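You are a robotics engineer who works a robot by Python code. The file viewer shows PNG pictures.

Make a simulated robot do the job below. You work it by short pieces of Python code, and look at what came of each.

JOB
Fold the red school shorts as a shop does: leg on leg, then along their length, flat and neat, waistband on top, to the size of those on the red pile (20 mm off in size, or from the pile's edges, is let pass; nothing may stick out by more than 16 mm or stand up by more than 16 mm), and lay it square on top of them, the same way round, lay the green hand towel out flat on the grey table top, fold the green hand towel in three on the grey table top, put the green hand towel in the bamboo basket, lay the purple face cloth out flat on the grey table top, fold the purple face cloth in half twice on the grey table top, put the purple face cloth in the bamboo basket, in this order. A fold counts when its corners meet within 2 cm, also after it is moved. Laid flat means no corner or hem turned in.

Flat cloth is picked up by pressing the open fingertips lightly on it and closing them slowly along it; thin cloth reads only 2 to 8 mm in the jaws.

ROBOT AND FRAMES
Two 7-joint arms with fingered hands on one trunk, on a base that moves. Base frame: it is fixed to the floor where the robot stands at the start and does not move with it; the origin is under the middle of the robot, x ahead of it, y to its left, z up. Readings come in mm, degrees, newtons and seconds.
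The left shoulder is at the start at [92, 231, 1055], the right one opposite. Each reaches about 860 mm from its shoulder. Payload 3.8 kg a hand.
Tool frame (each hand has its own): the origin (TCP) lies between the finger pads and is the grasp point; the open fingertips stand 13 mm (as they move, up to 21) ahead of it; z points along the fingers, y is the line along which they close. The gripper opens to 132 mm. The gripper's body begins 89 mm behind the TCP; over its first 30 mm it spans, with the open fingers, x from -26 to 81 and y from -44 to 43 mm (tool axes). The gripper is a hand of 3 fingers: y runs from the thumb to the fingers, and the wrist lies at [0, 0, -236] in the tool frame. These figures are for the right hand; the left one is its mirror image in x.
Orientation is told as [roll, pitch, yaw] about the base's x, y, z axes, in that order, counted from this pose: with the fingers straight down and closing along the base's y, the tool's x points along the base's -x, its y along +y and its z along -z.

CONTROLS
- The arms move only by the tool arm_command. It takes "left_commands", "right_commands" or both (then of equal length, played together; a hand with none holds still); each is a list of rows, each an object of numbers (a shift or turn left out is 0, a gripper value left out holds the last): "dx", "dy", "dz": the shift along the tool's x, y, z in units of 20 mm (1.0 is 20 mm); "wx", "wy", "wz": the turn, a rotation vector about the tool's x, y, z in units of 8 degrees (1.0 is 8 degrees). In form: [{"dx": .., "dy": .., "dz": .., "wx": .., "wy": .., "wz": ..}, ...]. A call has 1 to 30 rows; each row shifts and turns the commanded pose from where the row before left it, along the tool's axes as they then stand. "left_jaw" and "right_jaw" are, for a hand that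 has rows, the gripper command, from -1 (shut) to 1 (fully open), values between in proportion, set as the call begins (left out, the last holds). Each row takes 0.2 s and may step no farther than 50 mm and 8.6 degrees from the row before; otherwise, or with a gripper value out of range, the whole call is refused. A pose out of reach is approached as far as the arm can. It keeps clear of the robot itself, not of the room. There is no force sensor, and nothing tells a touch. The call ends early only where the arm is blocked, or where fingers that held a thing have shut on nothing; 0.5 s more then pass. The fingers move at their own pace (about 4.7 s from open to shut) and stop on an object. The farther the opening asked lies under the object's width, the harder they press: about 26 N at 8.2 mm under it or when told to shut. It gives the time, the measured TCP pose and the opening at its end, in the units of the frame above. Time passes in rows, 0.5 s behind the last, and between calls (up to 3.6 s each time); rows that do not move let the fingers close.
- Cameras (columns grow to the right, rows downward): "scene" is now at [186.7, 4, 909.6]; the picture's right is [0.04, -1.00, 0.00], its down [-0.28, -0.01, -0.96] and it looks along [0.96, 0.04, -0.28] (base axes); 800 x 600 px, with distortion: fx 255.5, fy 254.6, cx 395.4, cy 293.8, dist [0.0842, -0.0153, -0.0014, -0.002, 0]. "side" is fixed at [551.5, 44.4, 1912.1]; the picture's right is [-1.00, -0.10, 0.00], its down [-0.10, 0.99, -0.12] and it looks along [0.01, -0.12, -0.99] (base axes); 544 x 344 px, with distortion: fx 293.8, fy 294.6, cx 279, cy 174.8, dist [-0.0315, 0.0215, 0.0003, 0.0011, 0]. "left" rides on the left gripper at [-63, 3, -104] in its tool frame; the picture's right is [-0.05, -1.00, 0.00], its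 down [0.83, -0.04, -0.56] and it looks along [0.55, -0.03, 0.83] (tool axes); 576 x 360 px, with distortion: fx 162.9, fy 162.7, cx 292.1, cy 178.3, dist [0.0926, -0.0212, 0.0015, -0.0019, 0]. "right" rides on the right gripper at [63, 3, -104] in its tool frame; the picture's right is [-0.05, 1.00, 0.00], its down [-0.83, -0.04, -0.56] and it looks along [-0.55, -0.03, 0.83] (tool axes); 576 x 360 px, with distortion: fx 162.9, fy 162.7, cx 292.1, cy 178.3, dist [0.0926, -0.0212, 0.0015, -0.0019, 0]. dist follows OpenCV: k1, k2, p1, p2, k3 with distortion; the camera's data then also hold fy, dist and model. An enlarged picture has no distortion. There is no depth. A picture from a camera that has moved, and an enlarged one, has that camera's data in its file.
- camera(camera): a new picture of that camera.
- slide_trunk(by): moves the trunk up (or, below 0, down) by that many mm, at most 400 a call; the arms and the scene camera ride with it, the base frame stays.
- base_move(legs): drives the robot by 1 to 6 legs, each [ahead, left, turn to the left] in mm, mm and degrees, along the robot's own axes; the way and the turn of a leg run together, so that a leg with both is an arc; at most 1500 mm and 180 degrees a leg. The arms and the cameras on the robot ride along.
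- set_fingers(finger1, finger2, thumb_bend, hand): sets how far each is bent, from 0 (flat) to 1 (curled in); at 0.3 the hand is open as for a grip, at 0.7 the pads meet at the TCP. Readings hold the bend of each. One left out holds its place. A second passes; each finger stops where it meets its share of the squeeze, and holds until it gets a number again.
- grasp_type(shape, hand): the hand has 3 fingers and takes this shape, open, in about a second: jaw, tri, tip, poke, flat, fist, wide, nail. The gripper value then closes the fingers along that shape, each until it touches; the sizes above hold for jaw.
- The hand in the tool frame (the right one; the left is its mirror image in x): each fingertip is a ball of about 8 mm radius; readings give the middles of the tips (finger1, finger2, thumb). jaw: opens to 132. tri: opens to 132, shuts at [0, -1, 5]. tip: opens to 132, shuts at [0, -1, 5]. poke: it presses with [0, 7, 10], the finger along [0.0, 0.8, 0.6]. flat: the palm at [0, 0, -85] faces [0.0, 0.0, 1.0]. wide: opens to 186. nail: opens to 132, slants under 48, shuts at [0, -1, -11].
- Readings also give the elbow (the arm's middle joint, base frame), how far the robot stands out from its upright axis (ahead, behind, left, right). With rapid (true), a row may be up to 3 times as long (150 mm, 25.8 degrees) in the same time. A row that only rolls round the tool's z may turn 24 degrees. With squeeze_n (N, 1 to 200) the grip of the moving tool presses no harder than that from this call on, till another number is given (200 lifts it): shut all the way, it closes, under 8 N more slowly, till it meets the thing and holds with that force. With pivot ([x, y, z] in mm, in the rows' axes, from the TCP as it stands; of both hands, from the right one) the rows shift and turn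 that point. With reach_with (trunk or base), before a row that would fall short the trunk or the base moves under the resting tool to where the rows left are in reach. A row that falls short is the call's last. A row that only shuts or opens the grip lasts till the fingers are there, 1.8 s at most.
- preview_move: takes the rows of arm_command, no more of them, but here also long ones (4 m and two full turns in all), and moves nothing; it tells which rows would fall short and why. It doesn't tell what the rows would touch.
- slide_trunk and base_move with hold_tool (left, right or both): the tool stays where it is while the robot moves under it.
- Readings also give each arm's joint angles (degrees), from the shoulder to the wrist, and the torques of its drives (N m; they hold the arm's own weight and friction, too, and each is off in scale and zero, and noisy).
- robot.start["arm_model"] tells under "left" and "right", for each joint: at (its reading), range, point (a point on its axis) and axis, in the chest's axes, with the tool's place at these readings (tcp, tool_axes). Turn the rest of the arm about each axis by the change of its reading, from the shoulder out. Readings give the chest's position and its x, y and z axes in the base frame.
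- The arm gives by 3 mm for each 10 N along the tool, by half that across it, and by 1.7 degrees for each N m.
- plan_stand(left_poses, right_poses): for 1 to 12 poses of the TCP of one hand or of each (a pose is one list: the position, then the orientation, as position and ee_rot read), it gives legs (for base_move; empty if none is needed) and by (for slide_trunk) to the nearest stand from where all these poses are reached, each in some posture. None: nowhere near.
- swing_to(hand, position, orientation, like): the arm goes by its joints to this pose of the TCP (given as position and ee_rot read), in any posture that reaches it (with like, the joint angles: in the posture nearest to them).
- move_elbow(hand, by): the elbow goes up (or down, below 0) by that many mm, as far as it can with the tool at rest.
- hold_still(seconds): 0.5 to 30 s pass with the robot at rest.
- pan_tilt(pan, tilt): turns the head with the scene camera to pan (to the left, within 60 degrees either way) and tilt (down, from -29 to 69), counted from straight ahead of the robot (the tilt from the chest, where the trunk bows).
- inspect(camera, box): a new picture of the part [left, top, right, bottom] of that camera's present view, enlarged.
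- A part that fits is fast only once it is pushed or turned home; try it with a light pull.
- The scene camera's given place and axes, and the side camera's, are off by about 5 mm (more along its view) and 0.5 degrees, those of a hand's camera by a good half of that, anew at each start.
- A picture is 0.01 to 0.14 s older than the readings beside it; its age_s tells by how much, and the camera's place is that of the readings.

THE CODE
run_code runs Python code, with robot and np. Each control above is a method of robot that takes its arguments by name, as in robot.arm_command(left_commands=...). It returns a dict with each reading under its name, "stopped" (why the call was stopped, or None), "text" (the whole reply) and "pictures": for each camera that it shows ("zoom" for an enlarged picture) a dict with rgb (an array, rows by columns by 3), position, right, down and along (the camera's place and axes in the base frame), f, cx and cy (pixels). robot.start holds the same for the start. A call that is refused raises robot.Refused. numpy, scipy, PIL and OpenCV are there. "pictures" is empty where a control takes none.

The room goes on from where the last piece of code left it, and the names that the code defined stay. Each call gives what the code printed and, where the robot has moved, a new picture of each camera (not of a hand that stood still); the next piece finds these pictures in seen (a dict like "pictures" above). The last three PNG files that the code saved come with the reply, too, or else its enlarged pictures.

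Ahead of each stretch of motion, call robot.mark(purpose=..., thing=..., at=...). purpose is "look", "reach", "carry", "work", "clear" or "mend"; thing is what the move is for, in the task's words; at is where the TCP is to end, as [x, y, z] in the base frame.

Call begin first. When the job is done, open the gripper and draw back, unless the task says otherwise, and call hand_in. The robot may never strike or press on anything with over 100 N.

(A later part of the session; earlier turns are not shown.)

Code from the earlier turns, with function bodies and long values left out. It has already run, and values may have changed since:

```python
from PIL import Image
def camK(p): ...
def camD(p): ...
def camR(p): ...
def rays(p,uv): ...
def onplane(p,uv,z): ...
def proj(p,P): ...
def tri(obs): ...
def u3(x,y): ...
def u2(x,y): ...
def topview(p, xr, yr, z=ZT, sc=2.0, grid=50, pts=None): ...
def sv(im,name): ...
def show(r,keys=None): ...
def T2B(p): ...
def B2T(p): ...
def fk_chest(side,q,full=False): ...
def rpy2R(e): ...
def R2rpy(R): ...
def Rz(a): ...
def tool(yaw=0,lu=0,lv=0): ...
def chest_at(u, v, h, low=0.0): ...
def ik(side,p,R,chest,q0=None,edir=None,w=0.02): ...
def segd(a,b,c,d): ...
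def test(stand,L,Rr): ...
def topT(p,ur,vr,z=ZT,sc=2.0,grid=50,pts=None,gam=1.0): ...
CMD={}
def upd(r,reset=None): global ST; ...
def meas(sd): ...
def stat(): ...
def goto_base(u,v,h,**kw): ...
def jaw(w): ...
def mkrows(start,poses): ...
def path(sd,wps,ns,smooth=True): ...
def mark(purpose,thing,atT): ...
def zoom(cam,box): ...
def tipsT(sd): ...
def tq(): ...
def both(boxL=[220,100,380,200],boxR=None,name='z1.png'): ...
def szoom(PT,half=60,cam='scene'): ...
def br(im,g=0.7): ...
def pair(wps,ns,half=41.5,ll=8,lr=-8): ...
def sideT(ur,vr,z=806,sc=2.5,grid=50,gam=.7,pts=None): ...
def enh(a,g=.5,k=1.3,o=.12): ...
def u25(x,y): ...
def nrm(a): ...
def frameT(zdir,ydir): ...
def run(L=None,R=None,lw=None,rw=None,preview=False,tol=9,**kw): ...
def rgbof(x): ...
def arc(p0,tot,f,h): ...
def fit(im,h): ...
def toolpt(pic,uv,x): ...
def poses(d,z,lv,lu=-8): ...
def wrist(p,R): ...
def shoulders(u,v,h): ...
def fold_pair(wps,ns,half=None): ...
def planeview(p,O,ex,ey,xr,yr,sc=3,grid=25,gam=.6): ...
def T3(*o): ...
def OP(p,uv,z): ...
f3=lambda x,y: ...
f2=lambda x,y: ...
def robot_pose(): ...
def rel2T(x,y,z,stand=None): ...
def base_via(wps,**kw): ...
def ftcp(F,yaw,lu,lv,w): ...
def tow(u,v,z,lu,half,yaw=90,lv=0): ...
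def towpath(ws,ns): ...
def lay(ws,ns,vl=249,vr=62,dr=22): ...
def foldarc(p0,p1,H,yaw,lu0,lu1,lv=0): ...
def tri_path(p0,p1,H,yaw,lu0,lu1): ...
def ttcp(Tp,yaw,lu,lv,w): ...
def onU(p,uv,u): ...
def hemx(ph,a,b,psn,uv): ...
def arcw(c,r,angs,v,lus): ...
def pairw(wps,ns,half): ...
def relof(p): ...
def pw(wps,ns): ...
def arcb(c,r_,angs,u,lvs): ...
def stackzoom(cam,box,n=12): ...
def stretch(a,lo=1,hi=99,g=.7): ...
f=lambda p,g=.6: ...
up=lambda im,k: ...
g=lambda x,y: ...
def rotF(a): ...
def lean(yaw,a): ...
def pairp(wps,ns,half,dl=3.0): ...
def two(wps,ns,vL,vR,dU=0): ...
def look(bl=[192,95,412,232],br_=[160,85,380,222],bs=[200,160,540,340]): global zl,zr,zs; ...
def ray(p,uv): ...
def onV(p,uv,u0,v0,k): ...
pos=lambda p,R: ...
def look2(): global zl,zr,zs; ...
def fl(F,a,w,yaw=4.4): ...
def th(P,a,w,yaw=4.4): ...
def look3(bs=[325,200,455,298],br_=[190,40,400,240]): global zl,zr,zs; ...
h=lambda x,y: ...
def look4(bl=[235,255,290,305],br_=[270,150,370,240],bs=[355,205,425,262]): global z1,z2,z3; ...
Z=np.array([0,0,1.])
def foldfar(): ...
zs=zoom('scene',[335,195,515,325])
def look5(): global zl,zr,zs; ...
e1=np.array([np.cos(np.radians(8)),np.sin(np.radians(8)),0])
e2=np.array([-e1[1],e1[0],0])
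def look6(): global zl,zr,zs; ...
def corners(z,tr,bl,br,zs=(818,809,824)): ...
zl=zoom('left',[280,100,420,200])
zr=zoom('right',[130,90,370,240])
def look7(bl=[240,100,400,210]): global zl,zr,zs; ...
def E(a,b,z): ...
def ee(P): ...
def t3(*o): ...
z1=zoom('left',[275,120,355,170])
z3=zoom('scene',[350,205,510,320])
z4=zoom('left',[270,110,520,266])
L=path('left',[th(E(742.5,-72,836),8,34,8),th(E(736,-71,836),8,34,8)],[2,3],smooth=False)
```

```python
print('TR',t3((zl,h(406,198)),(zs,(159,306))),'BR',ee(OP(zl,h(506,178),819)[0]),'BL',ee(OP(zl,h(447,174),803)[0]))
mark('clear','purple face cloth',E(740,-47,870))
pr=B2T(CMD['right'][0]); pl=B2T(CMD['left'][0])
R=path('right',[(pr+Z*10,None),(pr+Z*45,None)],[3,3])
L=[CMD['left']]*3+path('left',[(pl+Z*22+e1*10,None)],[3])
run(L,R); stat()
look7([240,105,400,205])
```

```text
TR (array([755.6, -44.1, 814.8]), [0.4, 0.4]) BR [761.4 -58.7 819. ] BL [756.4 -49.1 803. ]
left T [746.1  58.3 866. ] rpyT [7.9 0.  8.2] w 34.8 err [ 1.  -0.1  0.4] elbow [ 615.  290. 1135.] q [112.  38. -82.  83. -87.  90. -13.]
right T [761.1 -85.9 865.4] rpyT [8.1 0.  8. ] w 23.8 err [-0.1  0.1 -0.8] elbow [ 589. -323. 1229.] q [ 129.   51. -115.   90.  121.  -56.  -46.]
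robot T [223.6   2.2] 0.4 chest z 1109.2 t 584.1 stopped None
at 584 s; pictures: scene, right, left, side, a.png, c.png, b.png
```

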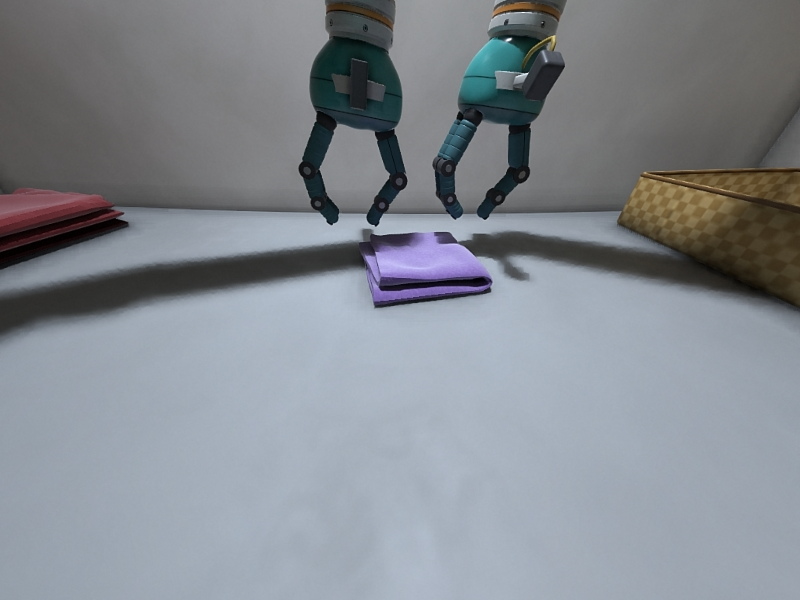

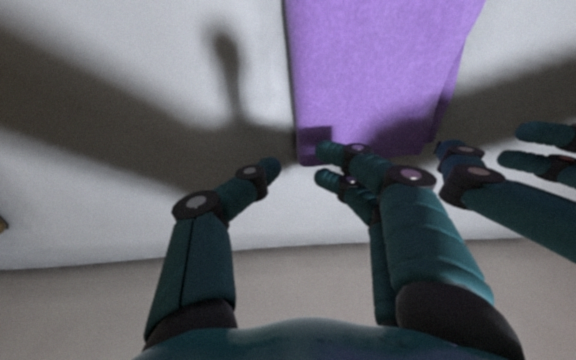

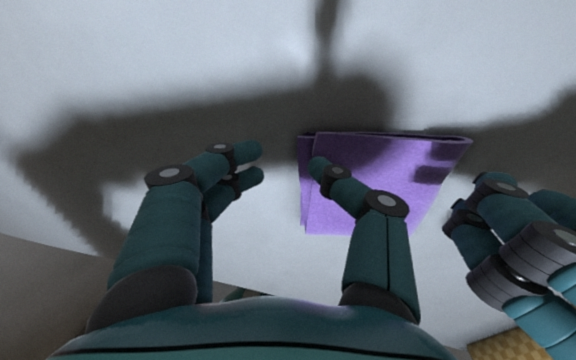

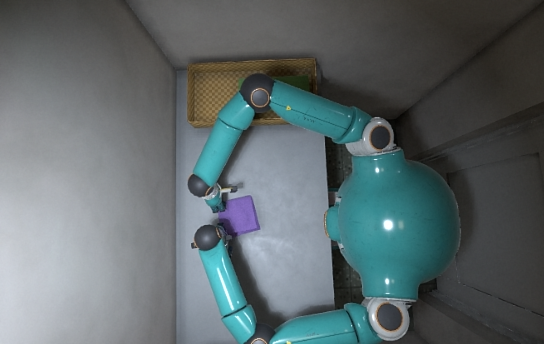

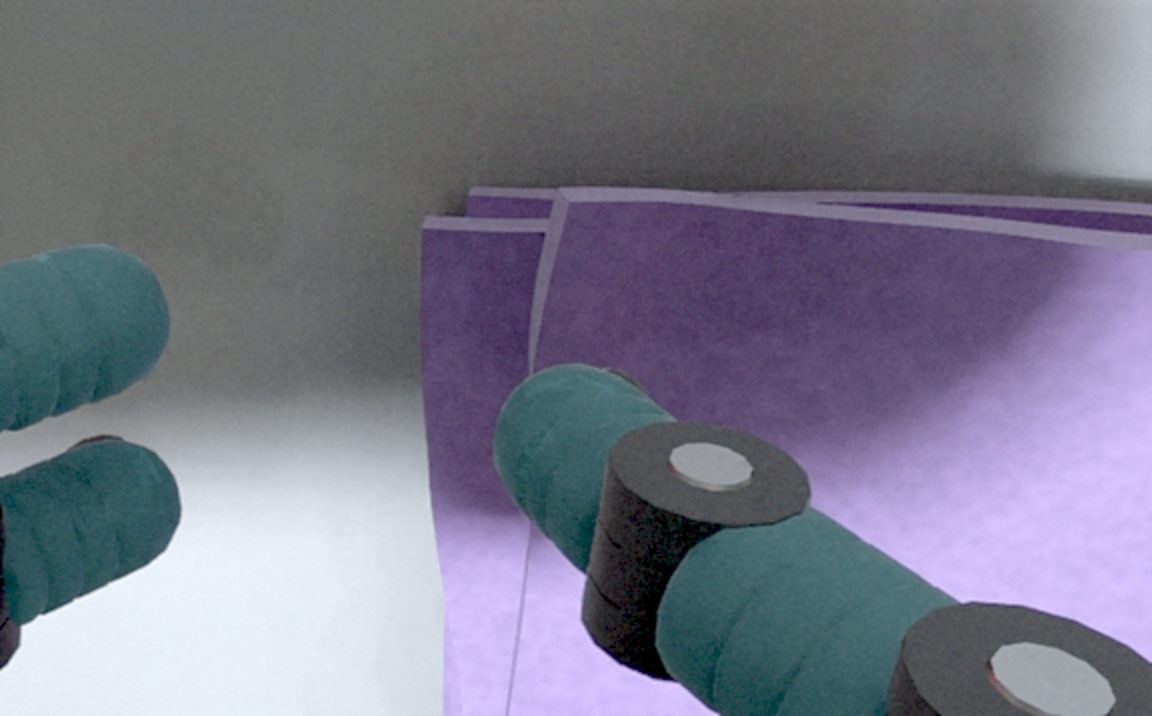

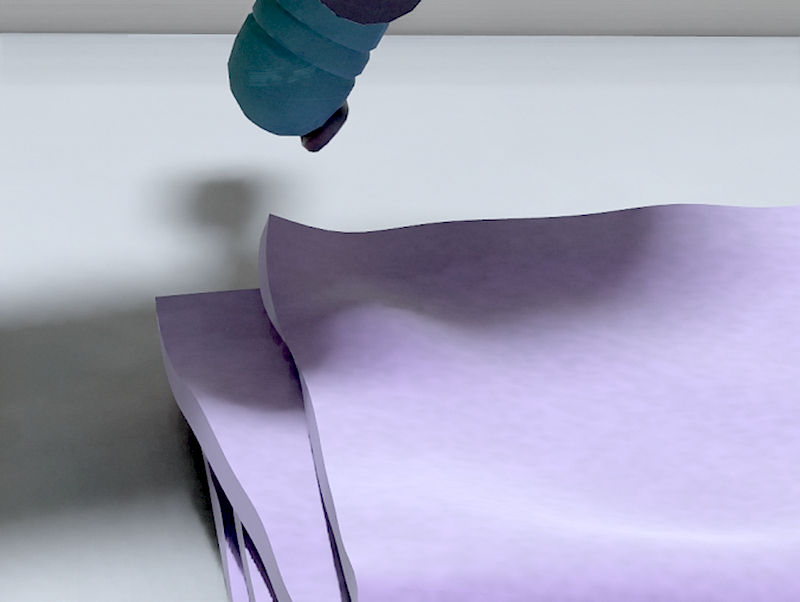

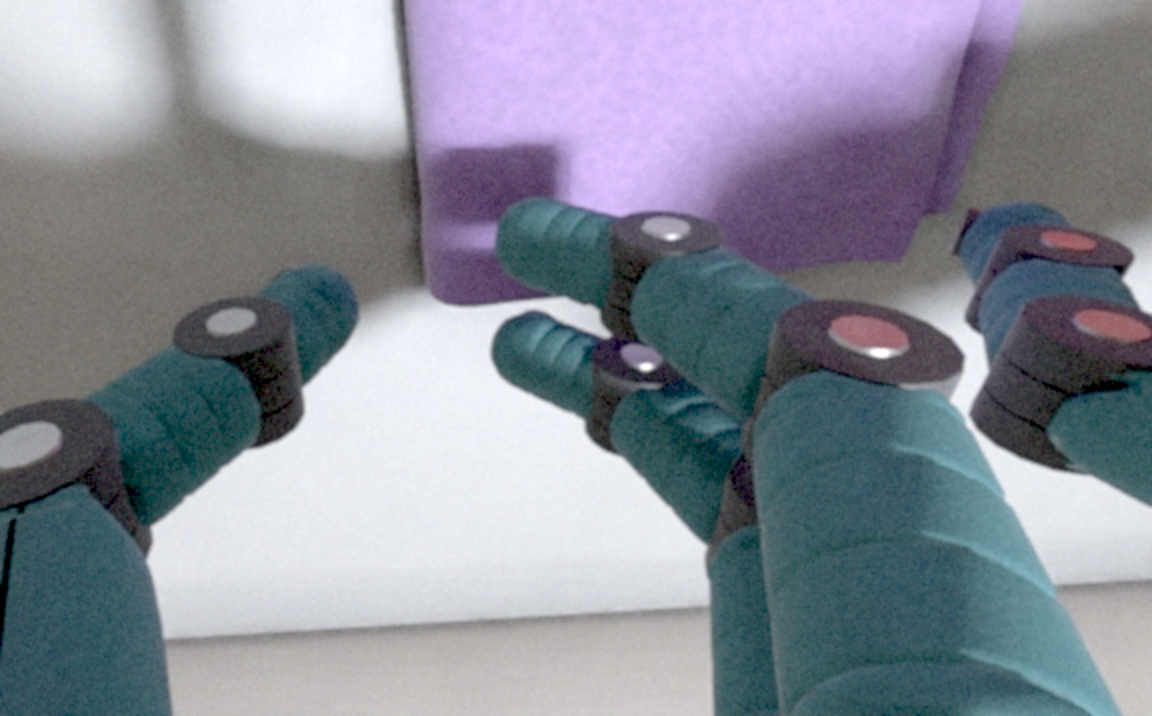

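```python
TR=t3((zl,h(423,222)),(zs,(156,299)));BR=t3((zl,h(562,195)),(zs,(268,217)))
print('TR',TR,'BR',BR,'BL',ee(OP(zl,h(469,192),802.5)[0]))
print('with right cam: TR',t3((zr,h(951,210)),(zs,(156,299))),'BR',t3((zr,h(902,260)),(zs,(268,217))))
print('left+right: TR',t3((zr,h(951,210)),(zl,h(423,222))),'BR',t3((zr,h(902,260)),(zl,h(562,195))))
z3=zoom('scene',[350,205,510,320]); sv(f(z3,.5),'c.png')
z4=zoom('left',[270,110,490,247]); sv(np.array(Image.fromarray(f(z4,.5)).resize((1152,716),Image.BICUBIC)),'b.png')
z5=zoom('side',[205,180,275,250]); sv(f(z5,.5),'a.png')
```

```text
TR (array([756. , -43.9, 814.9]), [0.4, 0.4]) BR (array([764.3, -61.8, 823.8]), [0.6, 0.6]) BL [756.7 -48.7 802.5]
with right cam: TR (array([750.8, -42. , 821.1]), [4.6, 4.6]) BR (array([759.2, -59.7, 829.7]), [4.4, 4.4])
left+right: TR (array([755.4, -41.6, 823.1]), [4.1, 4.1]) BR (array([763.8, -58.7, 831.6]), [3.6, 3.6])
at 584 s; pictures: c.png, b.png, a.png
```

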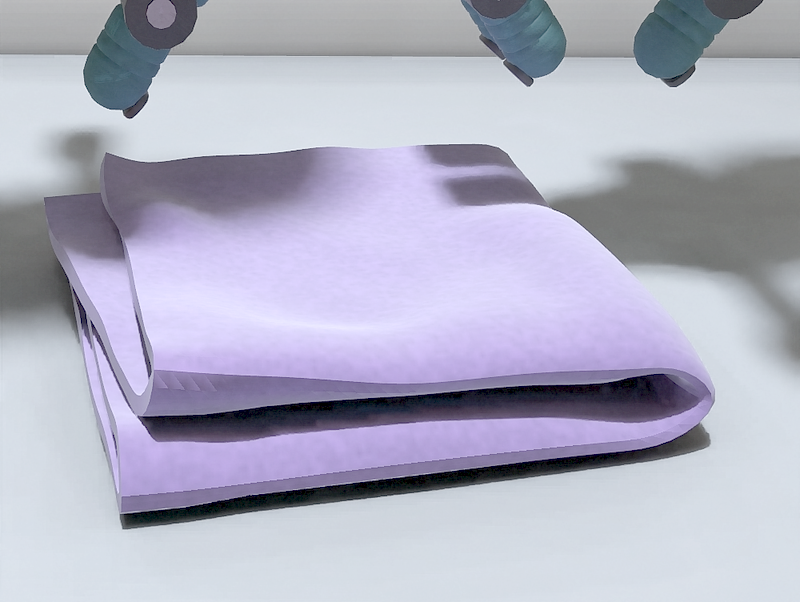

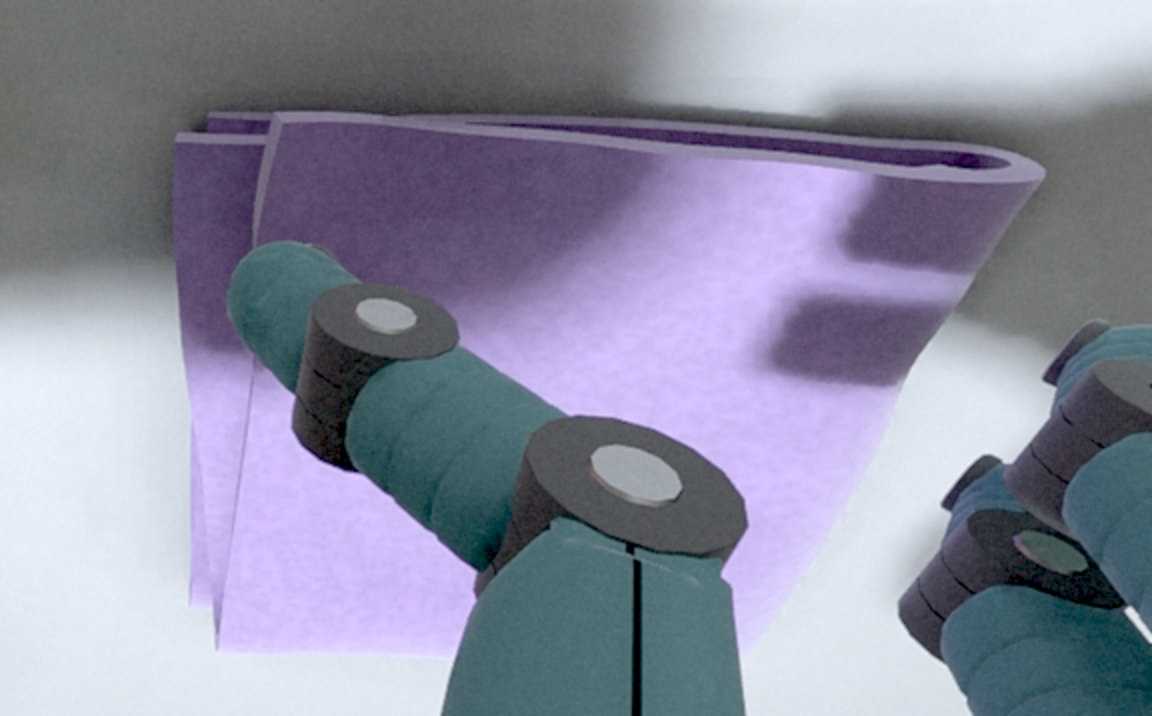

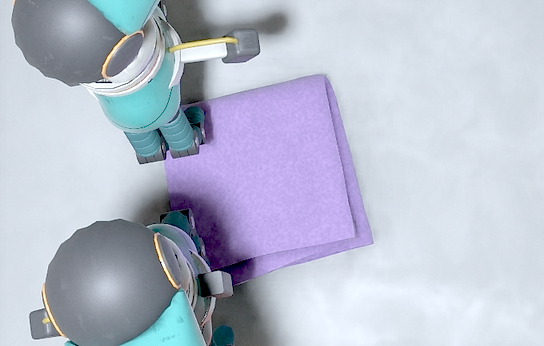

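```python
A1=749.0
mark('mend','purple face cloth',E(A1,-72,838))
R=path('right',[fl(E(690,-162,852),8,24,8),fl(E(662,-160,840),8,24,8),fl(E(662,-160,822),8,24,8)],[3,2,3])
L=path('left',[fl(E(A1,-46,846),-4,27,8),fl(E(A1,-50,829.5),-10,27,8)],[4,4])
run(L,R,lw=27); stat(); print([ee(t) for t in tipsT('left')],[ee(t) for t in tipsT('right')])
look7([220,95,440,232])
```

```text
left T [752.6  34.2 838.6] rpyT [-10.1   0.    8.1] w 25.9 err [ 1.1 -0.4  0.4] elbow [ 605.  336. 1105.] q [104.  44. -78.  89. -89.  74. -15.]
right T [680.4 -86.2 824.5] rpyT [8.2 0.1 8. ] w 24.0 err [-0.3  0.4  0.3] elbow [ 582. -336. 1236.] q [ 131.   53. -121.  109.  110.  -45.  -30.]
robot T [223.6   2.2] 0.4 chest z 1109.0 t 586.1 stopped None
[array([761.7, -51. , 829.5]), array([737.6, -51.3, 829.2]), array([750.1, -92.7, 837.9])] [array([ 650.5, -159.7,  823.2]), array([ 673.9, -159.2,  821.9]), array([ 661.3, -200.1,  817.3])]
at 586 s; pictures: scene, right, left, side, a.png, c.png, b.png
```

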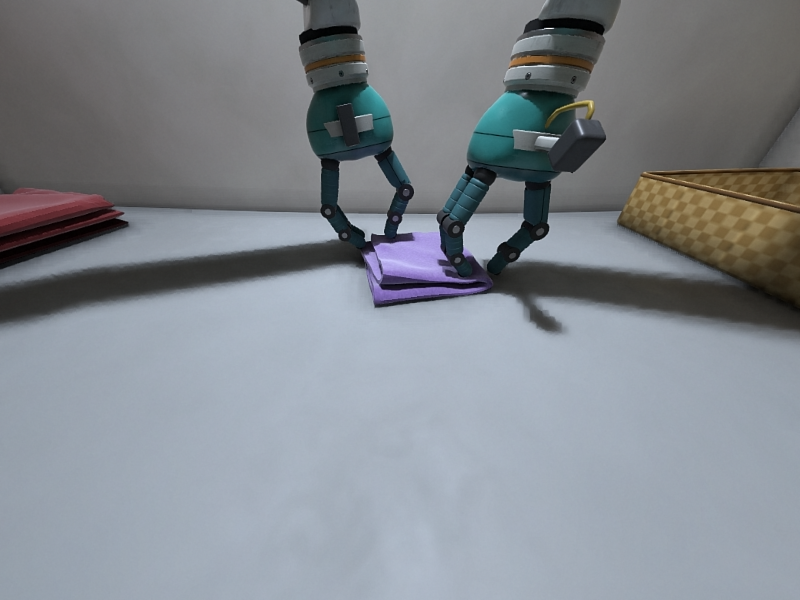

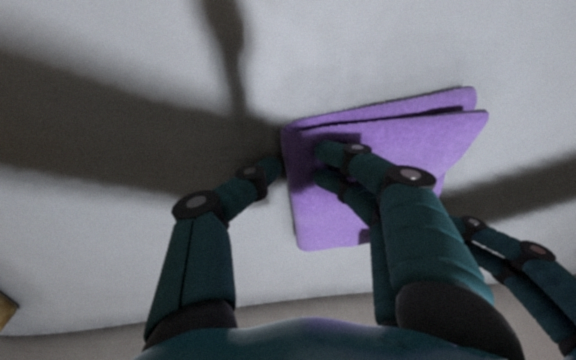

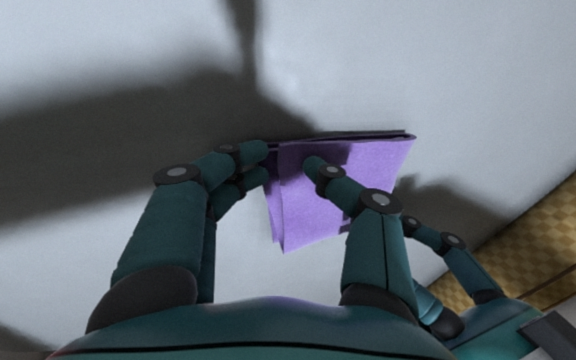

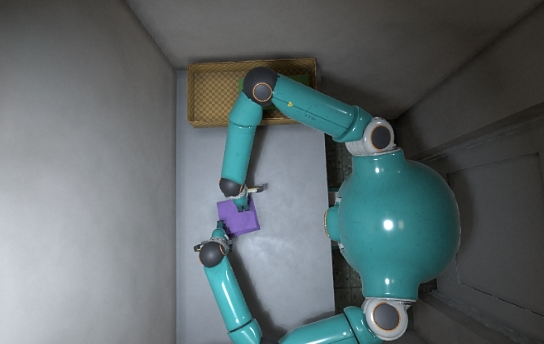

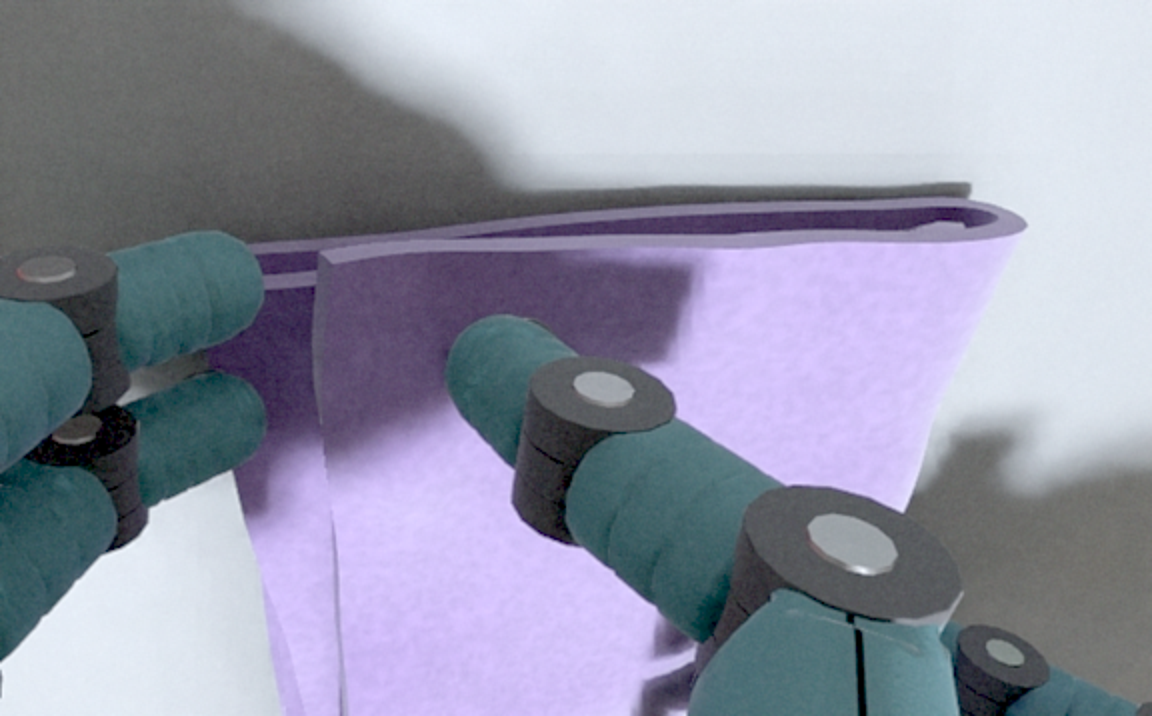

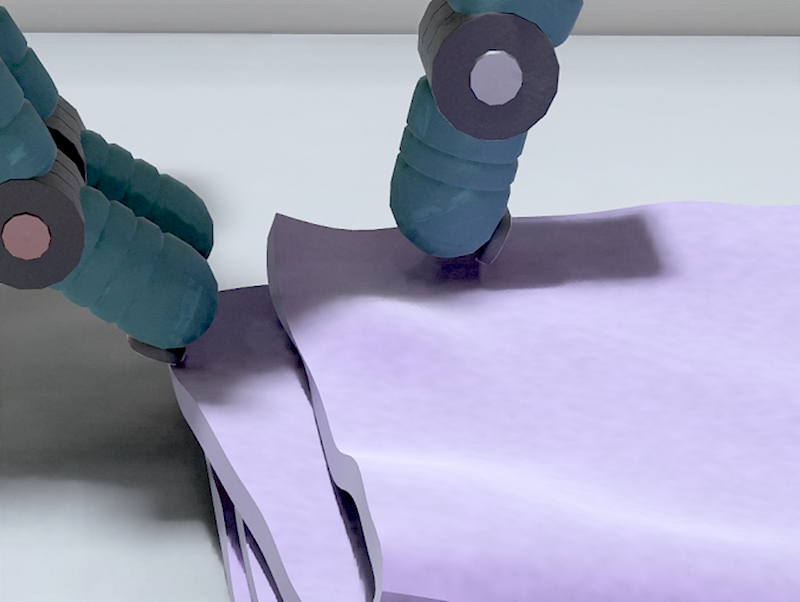

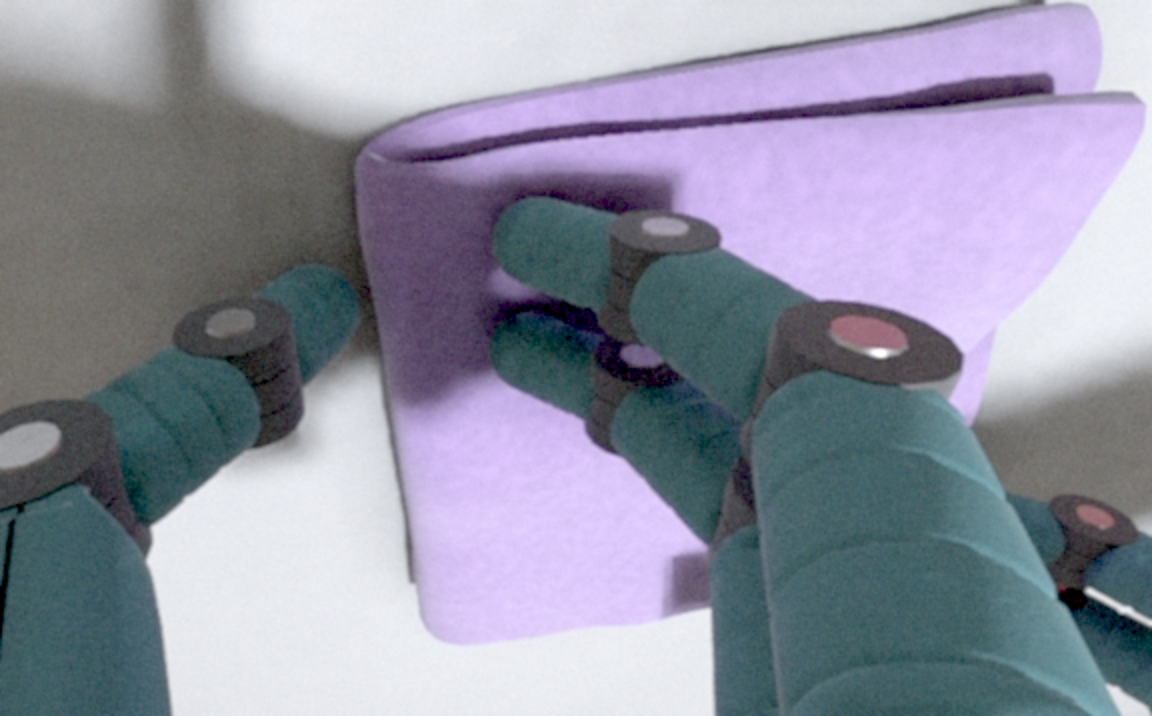

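```python
L=path('left',[fl(E(A1,-62,829),-15,14,8),fl(E(A1,-73,829.5),-13,2,8),fl(E(A1,-73,830),-12,2,8)],[2,3,3],smooth=False)
run(L,None,lw=0); stat(); print([ee(t) for t in tipsT('left')])
look7([220,95,440,232])
```

```text
left T [753.9  23.1 837.5] rpyT [-12.2   0.    8.1] w 0.0 err [ 0.9 -1.2  0.7] elbow [ 605.  334. 1101.] q [103.  44. -77.  89. -89.  72. -15.]
right T [680.5 -86.8 824.6] rpyT [8.2 0.1 8. ] w 24.0 err [-0.1 -0.1  0.4] elbow [ 582. -337. 1236.] q [ 131.   53. -121.  109.  110.  -45.  -30.]
robot T [223.6   2.2] 0.4 chest z 1108.9 t 588.0 stopped None
[array([762.3, -77.7, 830.9]), array([737.6, -81. , 830.7]), array([749.6, -88.9, 833.7])]
at 588 s; pictures: scene, left, side, a.png, c.png, b.png
```

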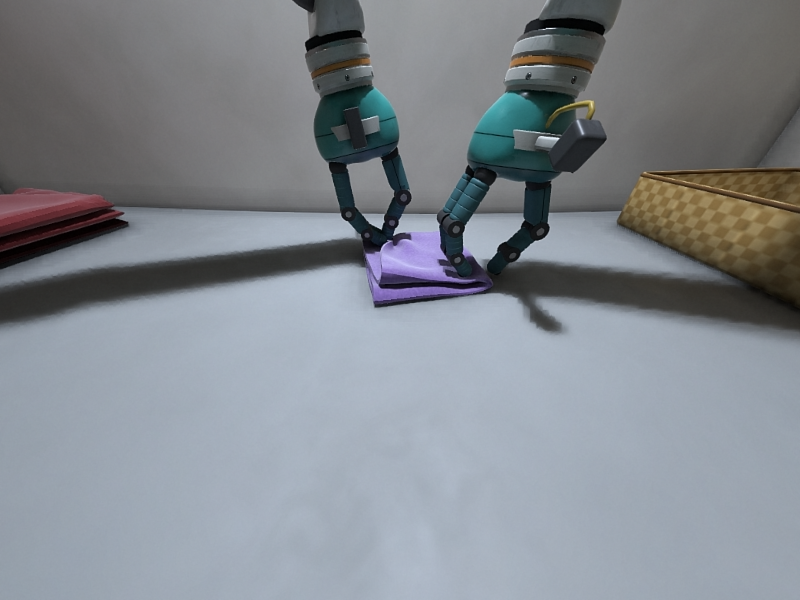

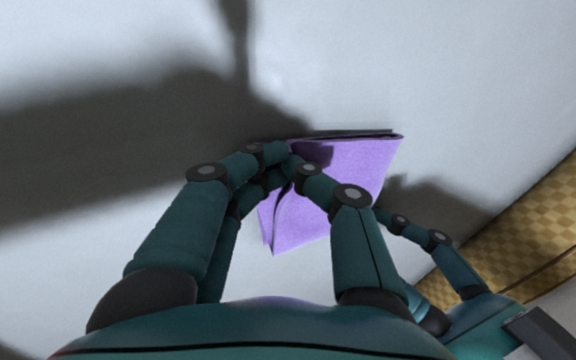

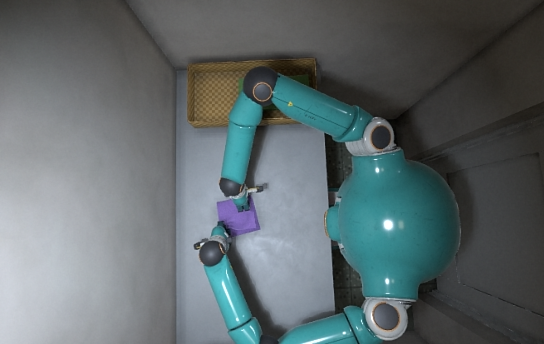

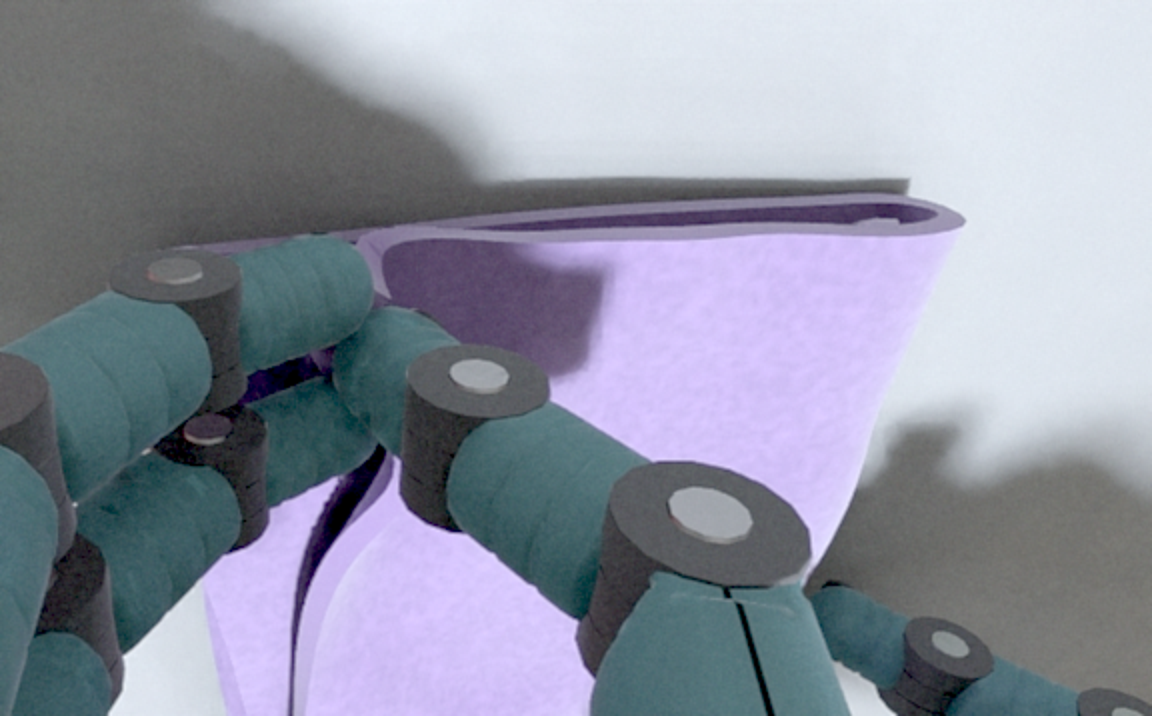

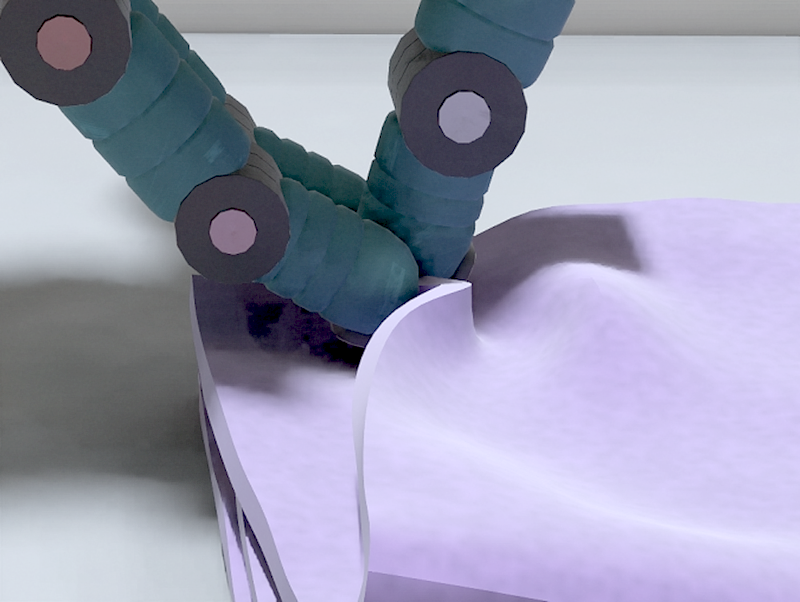

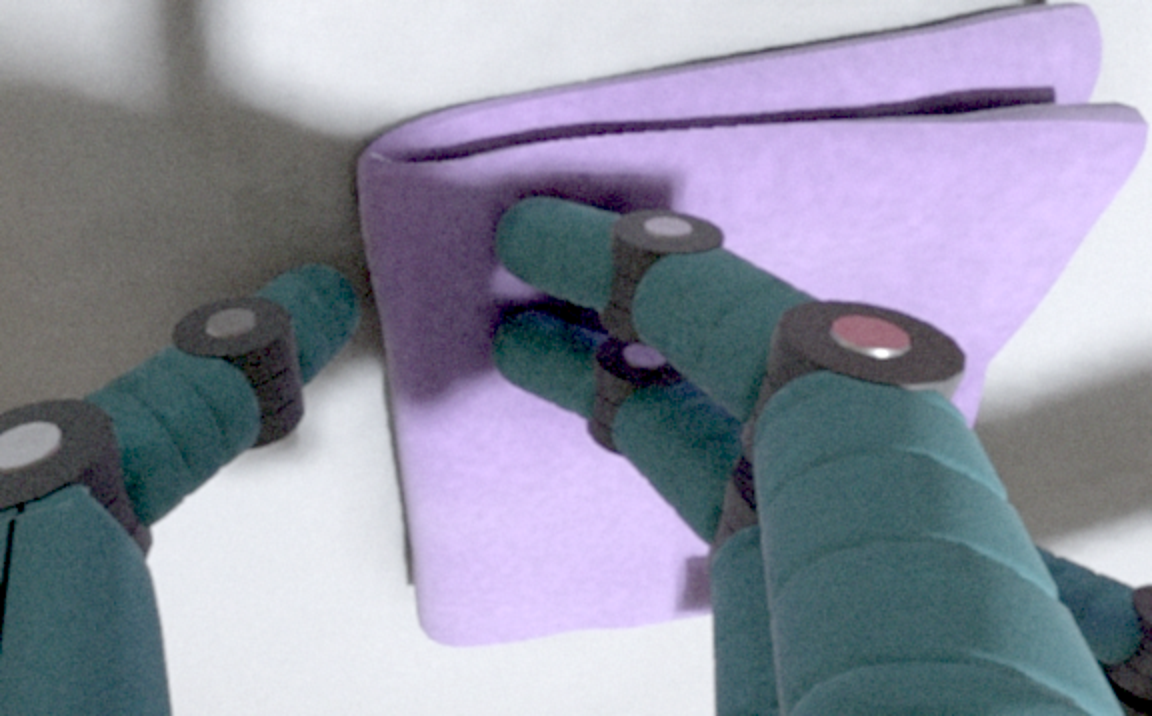

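```python
p0=B2T(CMD['left'][0])
mark('mend','purple face cloth',p0+e2*25+Z*3-e1*6)
L=path('left',[(p0+Z*3+e2*4,None),(p0+Z*3+e2*17-e1*4,None)],[2,3])
run(L,None); stat(); print([ee(t) for t in tipsT('left')])
look7([220,95,440,232])
```

```text
left T [747.5  39.7 840.2] rpyT [-12.2   0.    8.1] w 0.0 err [ 0.9 -0.9  0.4] elbow [ 600.  351. 1103.] q [102.  47. -77.  92. -89.  72. -15.]
right T [680.6 -86.8 824.5] rpyT [8.3 0.1 7.9] w 25.3 err [-0.  -0.2  0.3] elbow [ 582. -337. 1236.] q [ 131.   53. -121.  109.  110.  -45.  -30.]
robot T [223.6   2.2] 0.4 chest z 1108.9 t 589.5 stopped None
[array([758.3, -60.4, 833.6]), array([733.6, -63.7, 833.4]), array([746.8, -70.5, 836.5])]
at 589 s; pictures: scene, left, side, a.png, c.png, b.png
```

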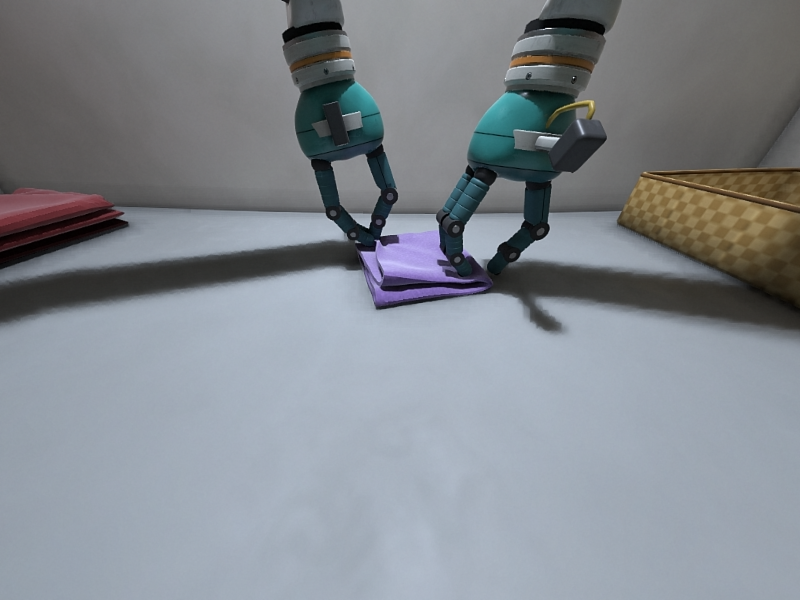

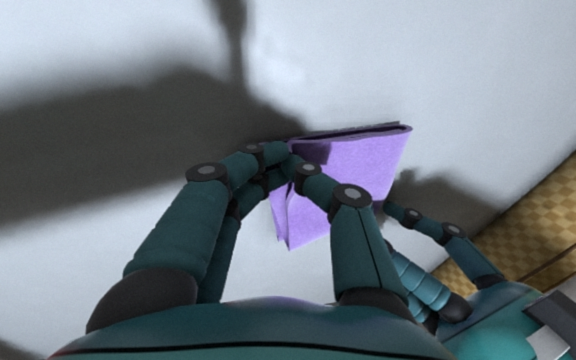

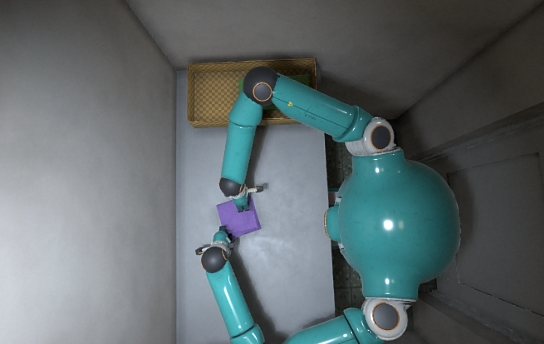

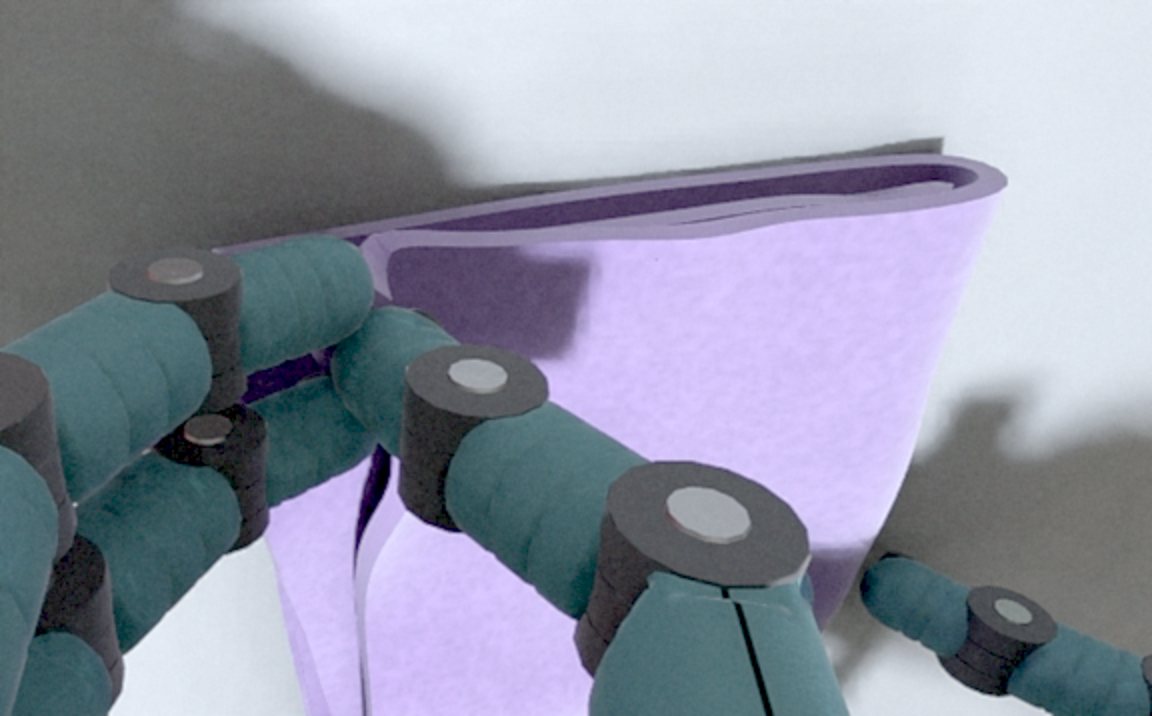

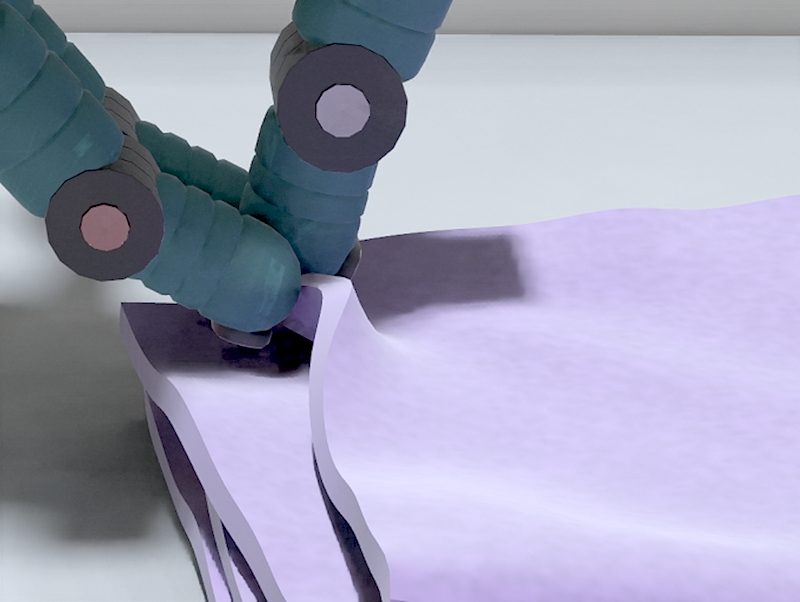

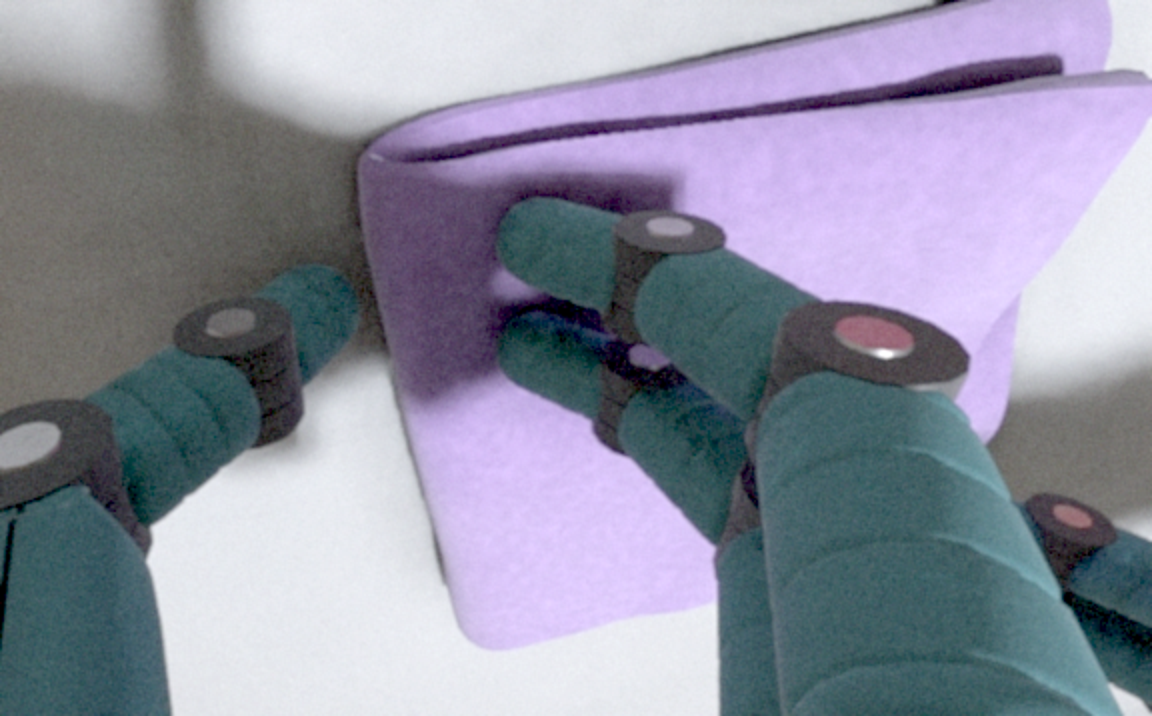

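```python
print('BL',ee(OP(zl,h(212,251),803)[0]))
for z in (812,818): print('nose',ee(OP(zl,h(1008,182),z)[0]))
print('TR (scene, z815)',ee(OP(zs,(121,304),815)[0]), 'before ~',ee(OP(zs,(156,299),815)[0]))
z3=zoom('scene',[340,205,510,320]); sv(f(z3,.5),'c.png')
z1=zoom('left',[350,105,430,155]); sv(np.array(Image.fromarray(f(z1,.5)).resize((1152,716),Image.BICUBIC)),'a.png')
z5=zoom('side',[205,185,285,245]); sv(f(z5,.5),'b.png')
```

```text
BL [753. -42. 803.]
nose [ 765.4 -185.6  812. ]
nose [ 767.4 -178.8  818. ]
TR (scene, z815) [753.5 -39.  815. ] before ~ [754.7 -44.4 815. ]
at 589 s; pictures: c.png, a.png, b.png
```

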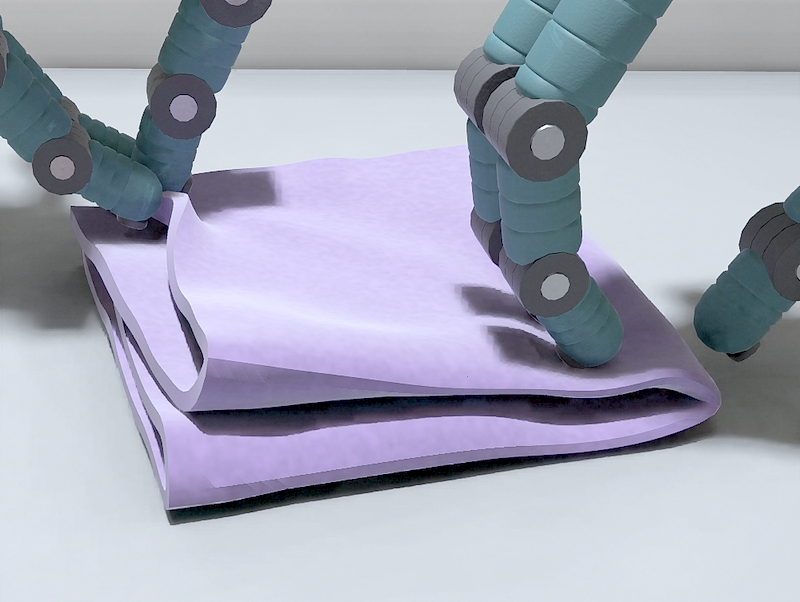

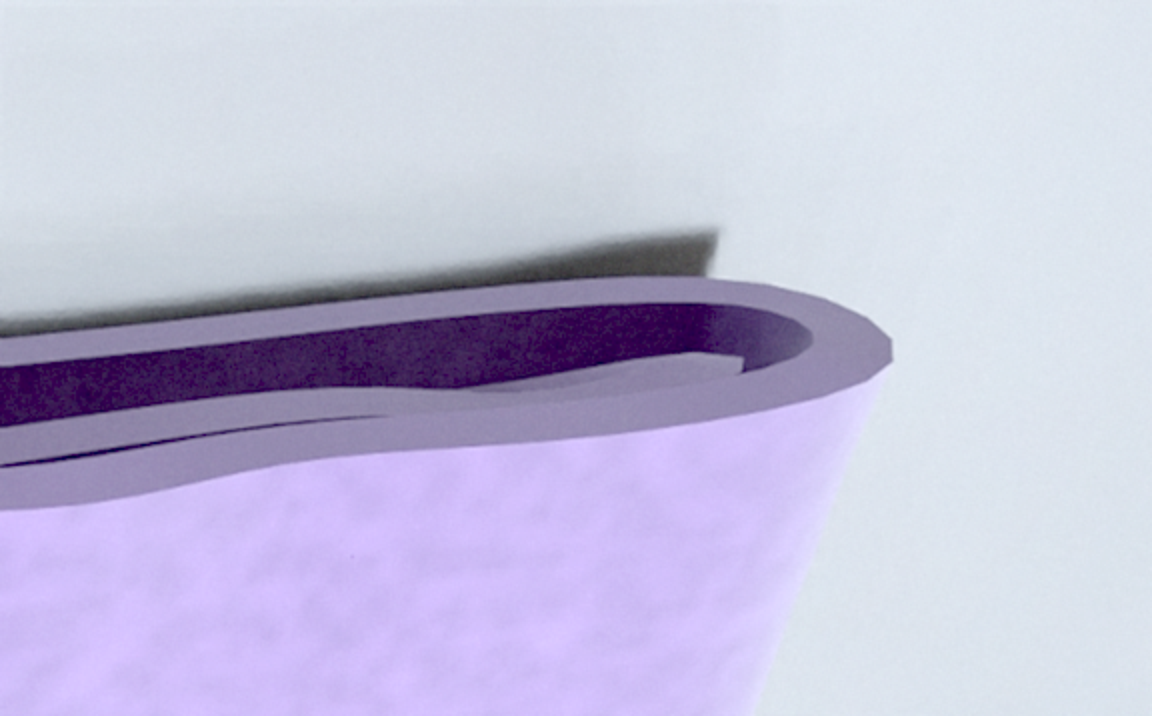

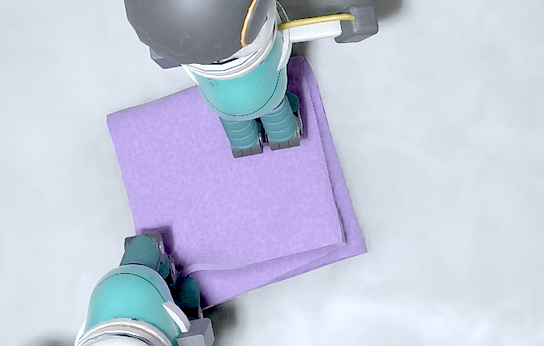

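```python
p0=B2T(CMD['left'][0])
R=path('right',[fl(E(662,-159,817.5),8,24,8)],[3]); R=R+[R[-1]]*4
L=[CMD['left']]*3+path('left',[(p0+e2*8-e1*9+Z*1,None)],[4])
run(L,R); stat(); print([ee(t) for t in tipsT('left')],[ee(t) for t in tipsT('right')])
look7([220,95,440,232])
z3=zoom('scene',[340,205,510,320]); sv(f(z3,.5),'b.png')
```

```text
left T [737.6  46.7 841.6] rpyT [-12.2  -0.1   8.1] w 0.0 err [ 1.  -0.5  0.8] elbow [ 596.  362. 1105.] q [102.  49. -77.  96. -89.  72. -14.]
right T [680.6 -85.4 822.6] rpyT [8.4 0.1 8. ] w 24.8 err [0.1 0.3 2.9] elbow [ 582. -336. 1234.] q [ 131.   53. -121.  109.  110.  -44.  -30.]
robot T [223.6   2.2] 0.4 chest z 1108.9 t 591.3 stopped None
[array([749.5, -52.1, 835.1]), array([724.8, -55.3, 834.8]), array([738. , -62.1, 837.9])] [array([ 650.1, -158.5,  820.4]), array([ 674.2, -157.5,  820.3]), array([ 661.6, -199.2,  815.3])]
at 591 s; pictures: scene, left, side, a.png, c.png, b.png
```

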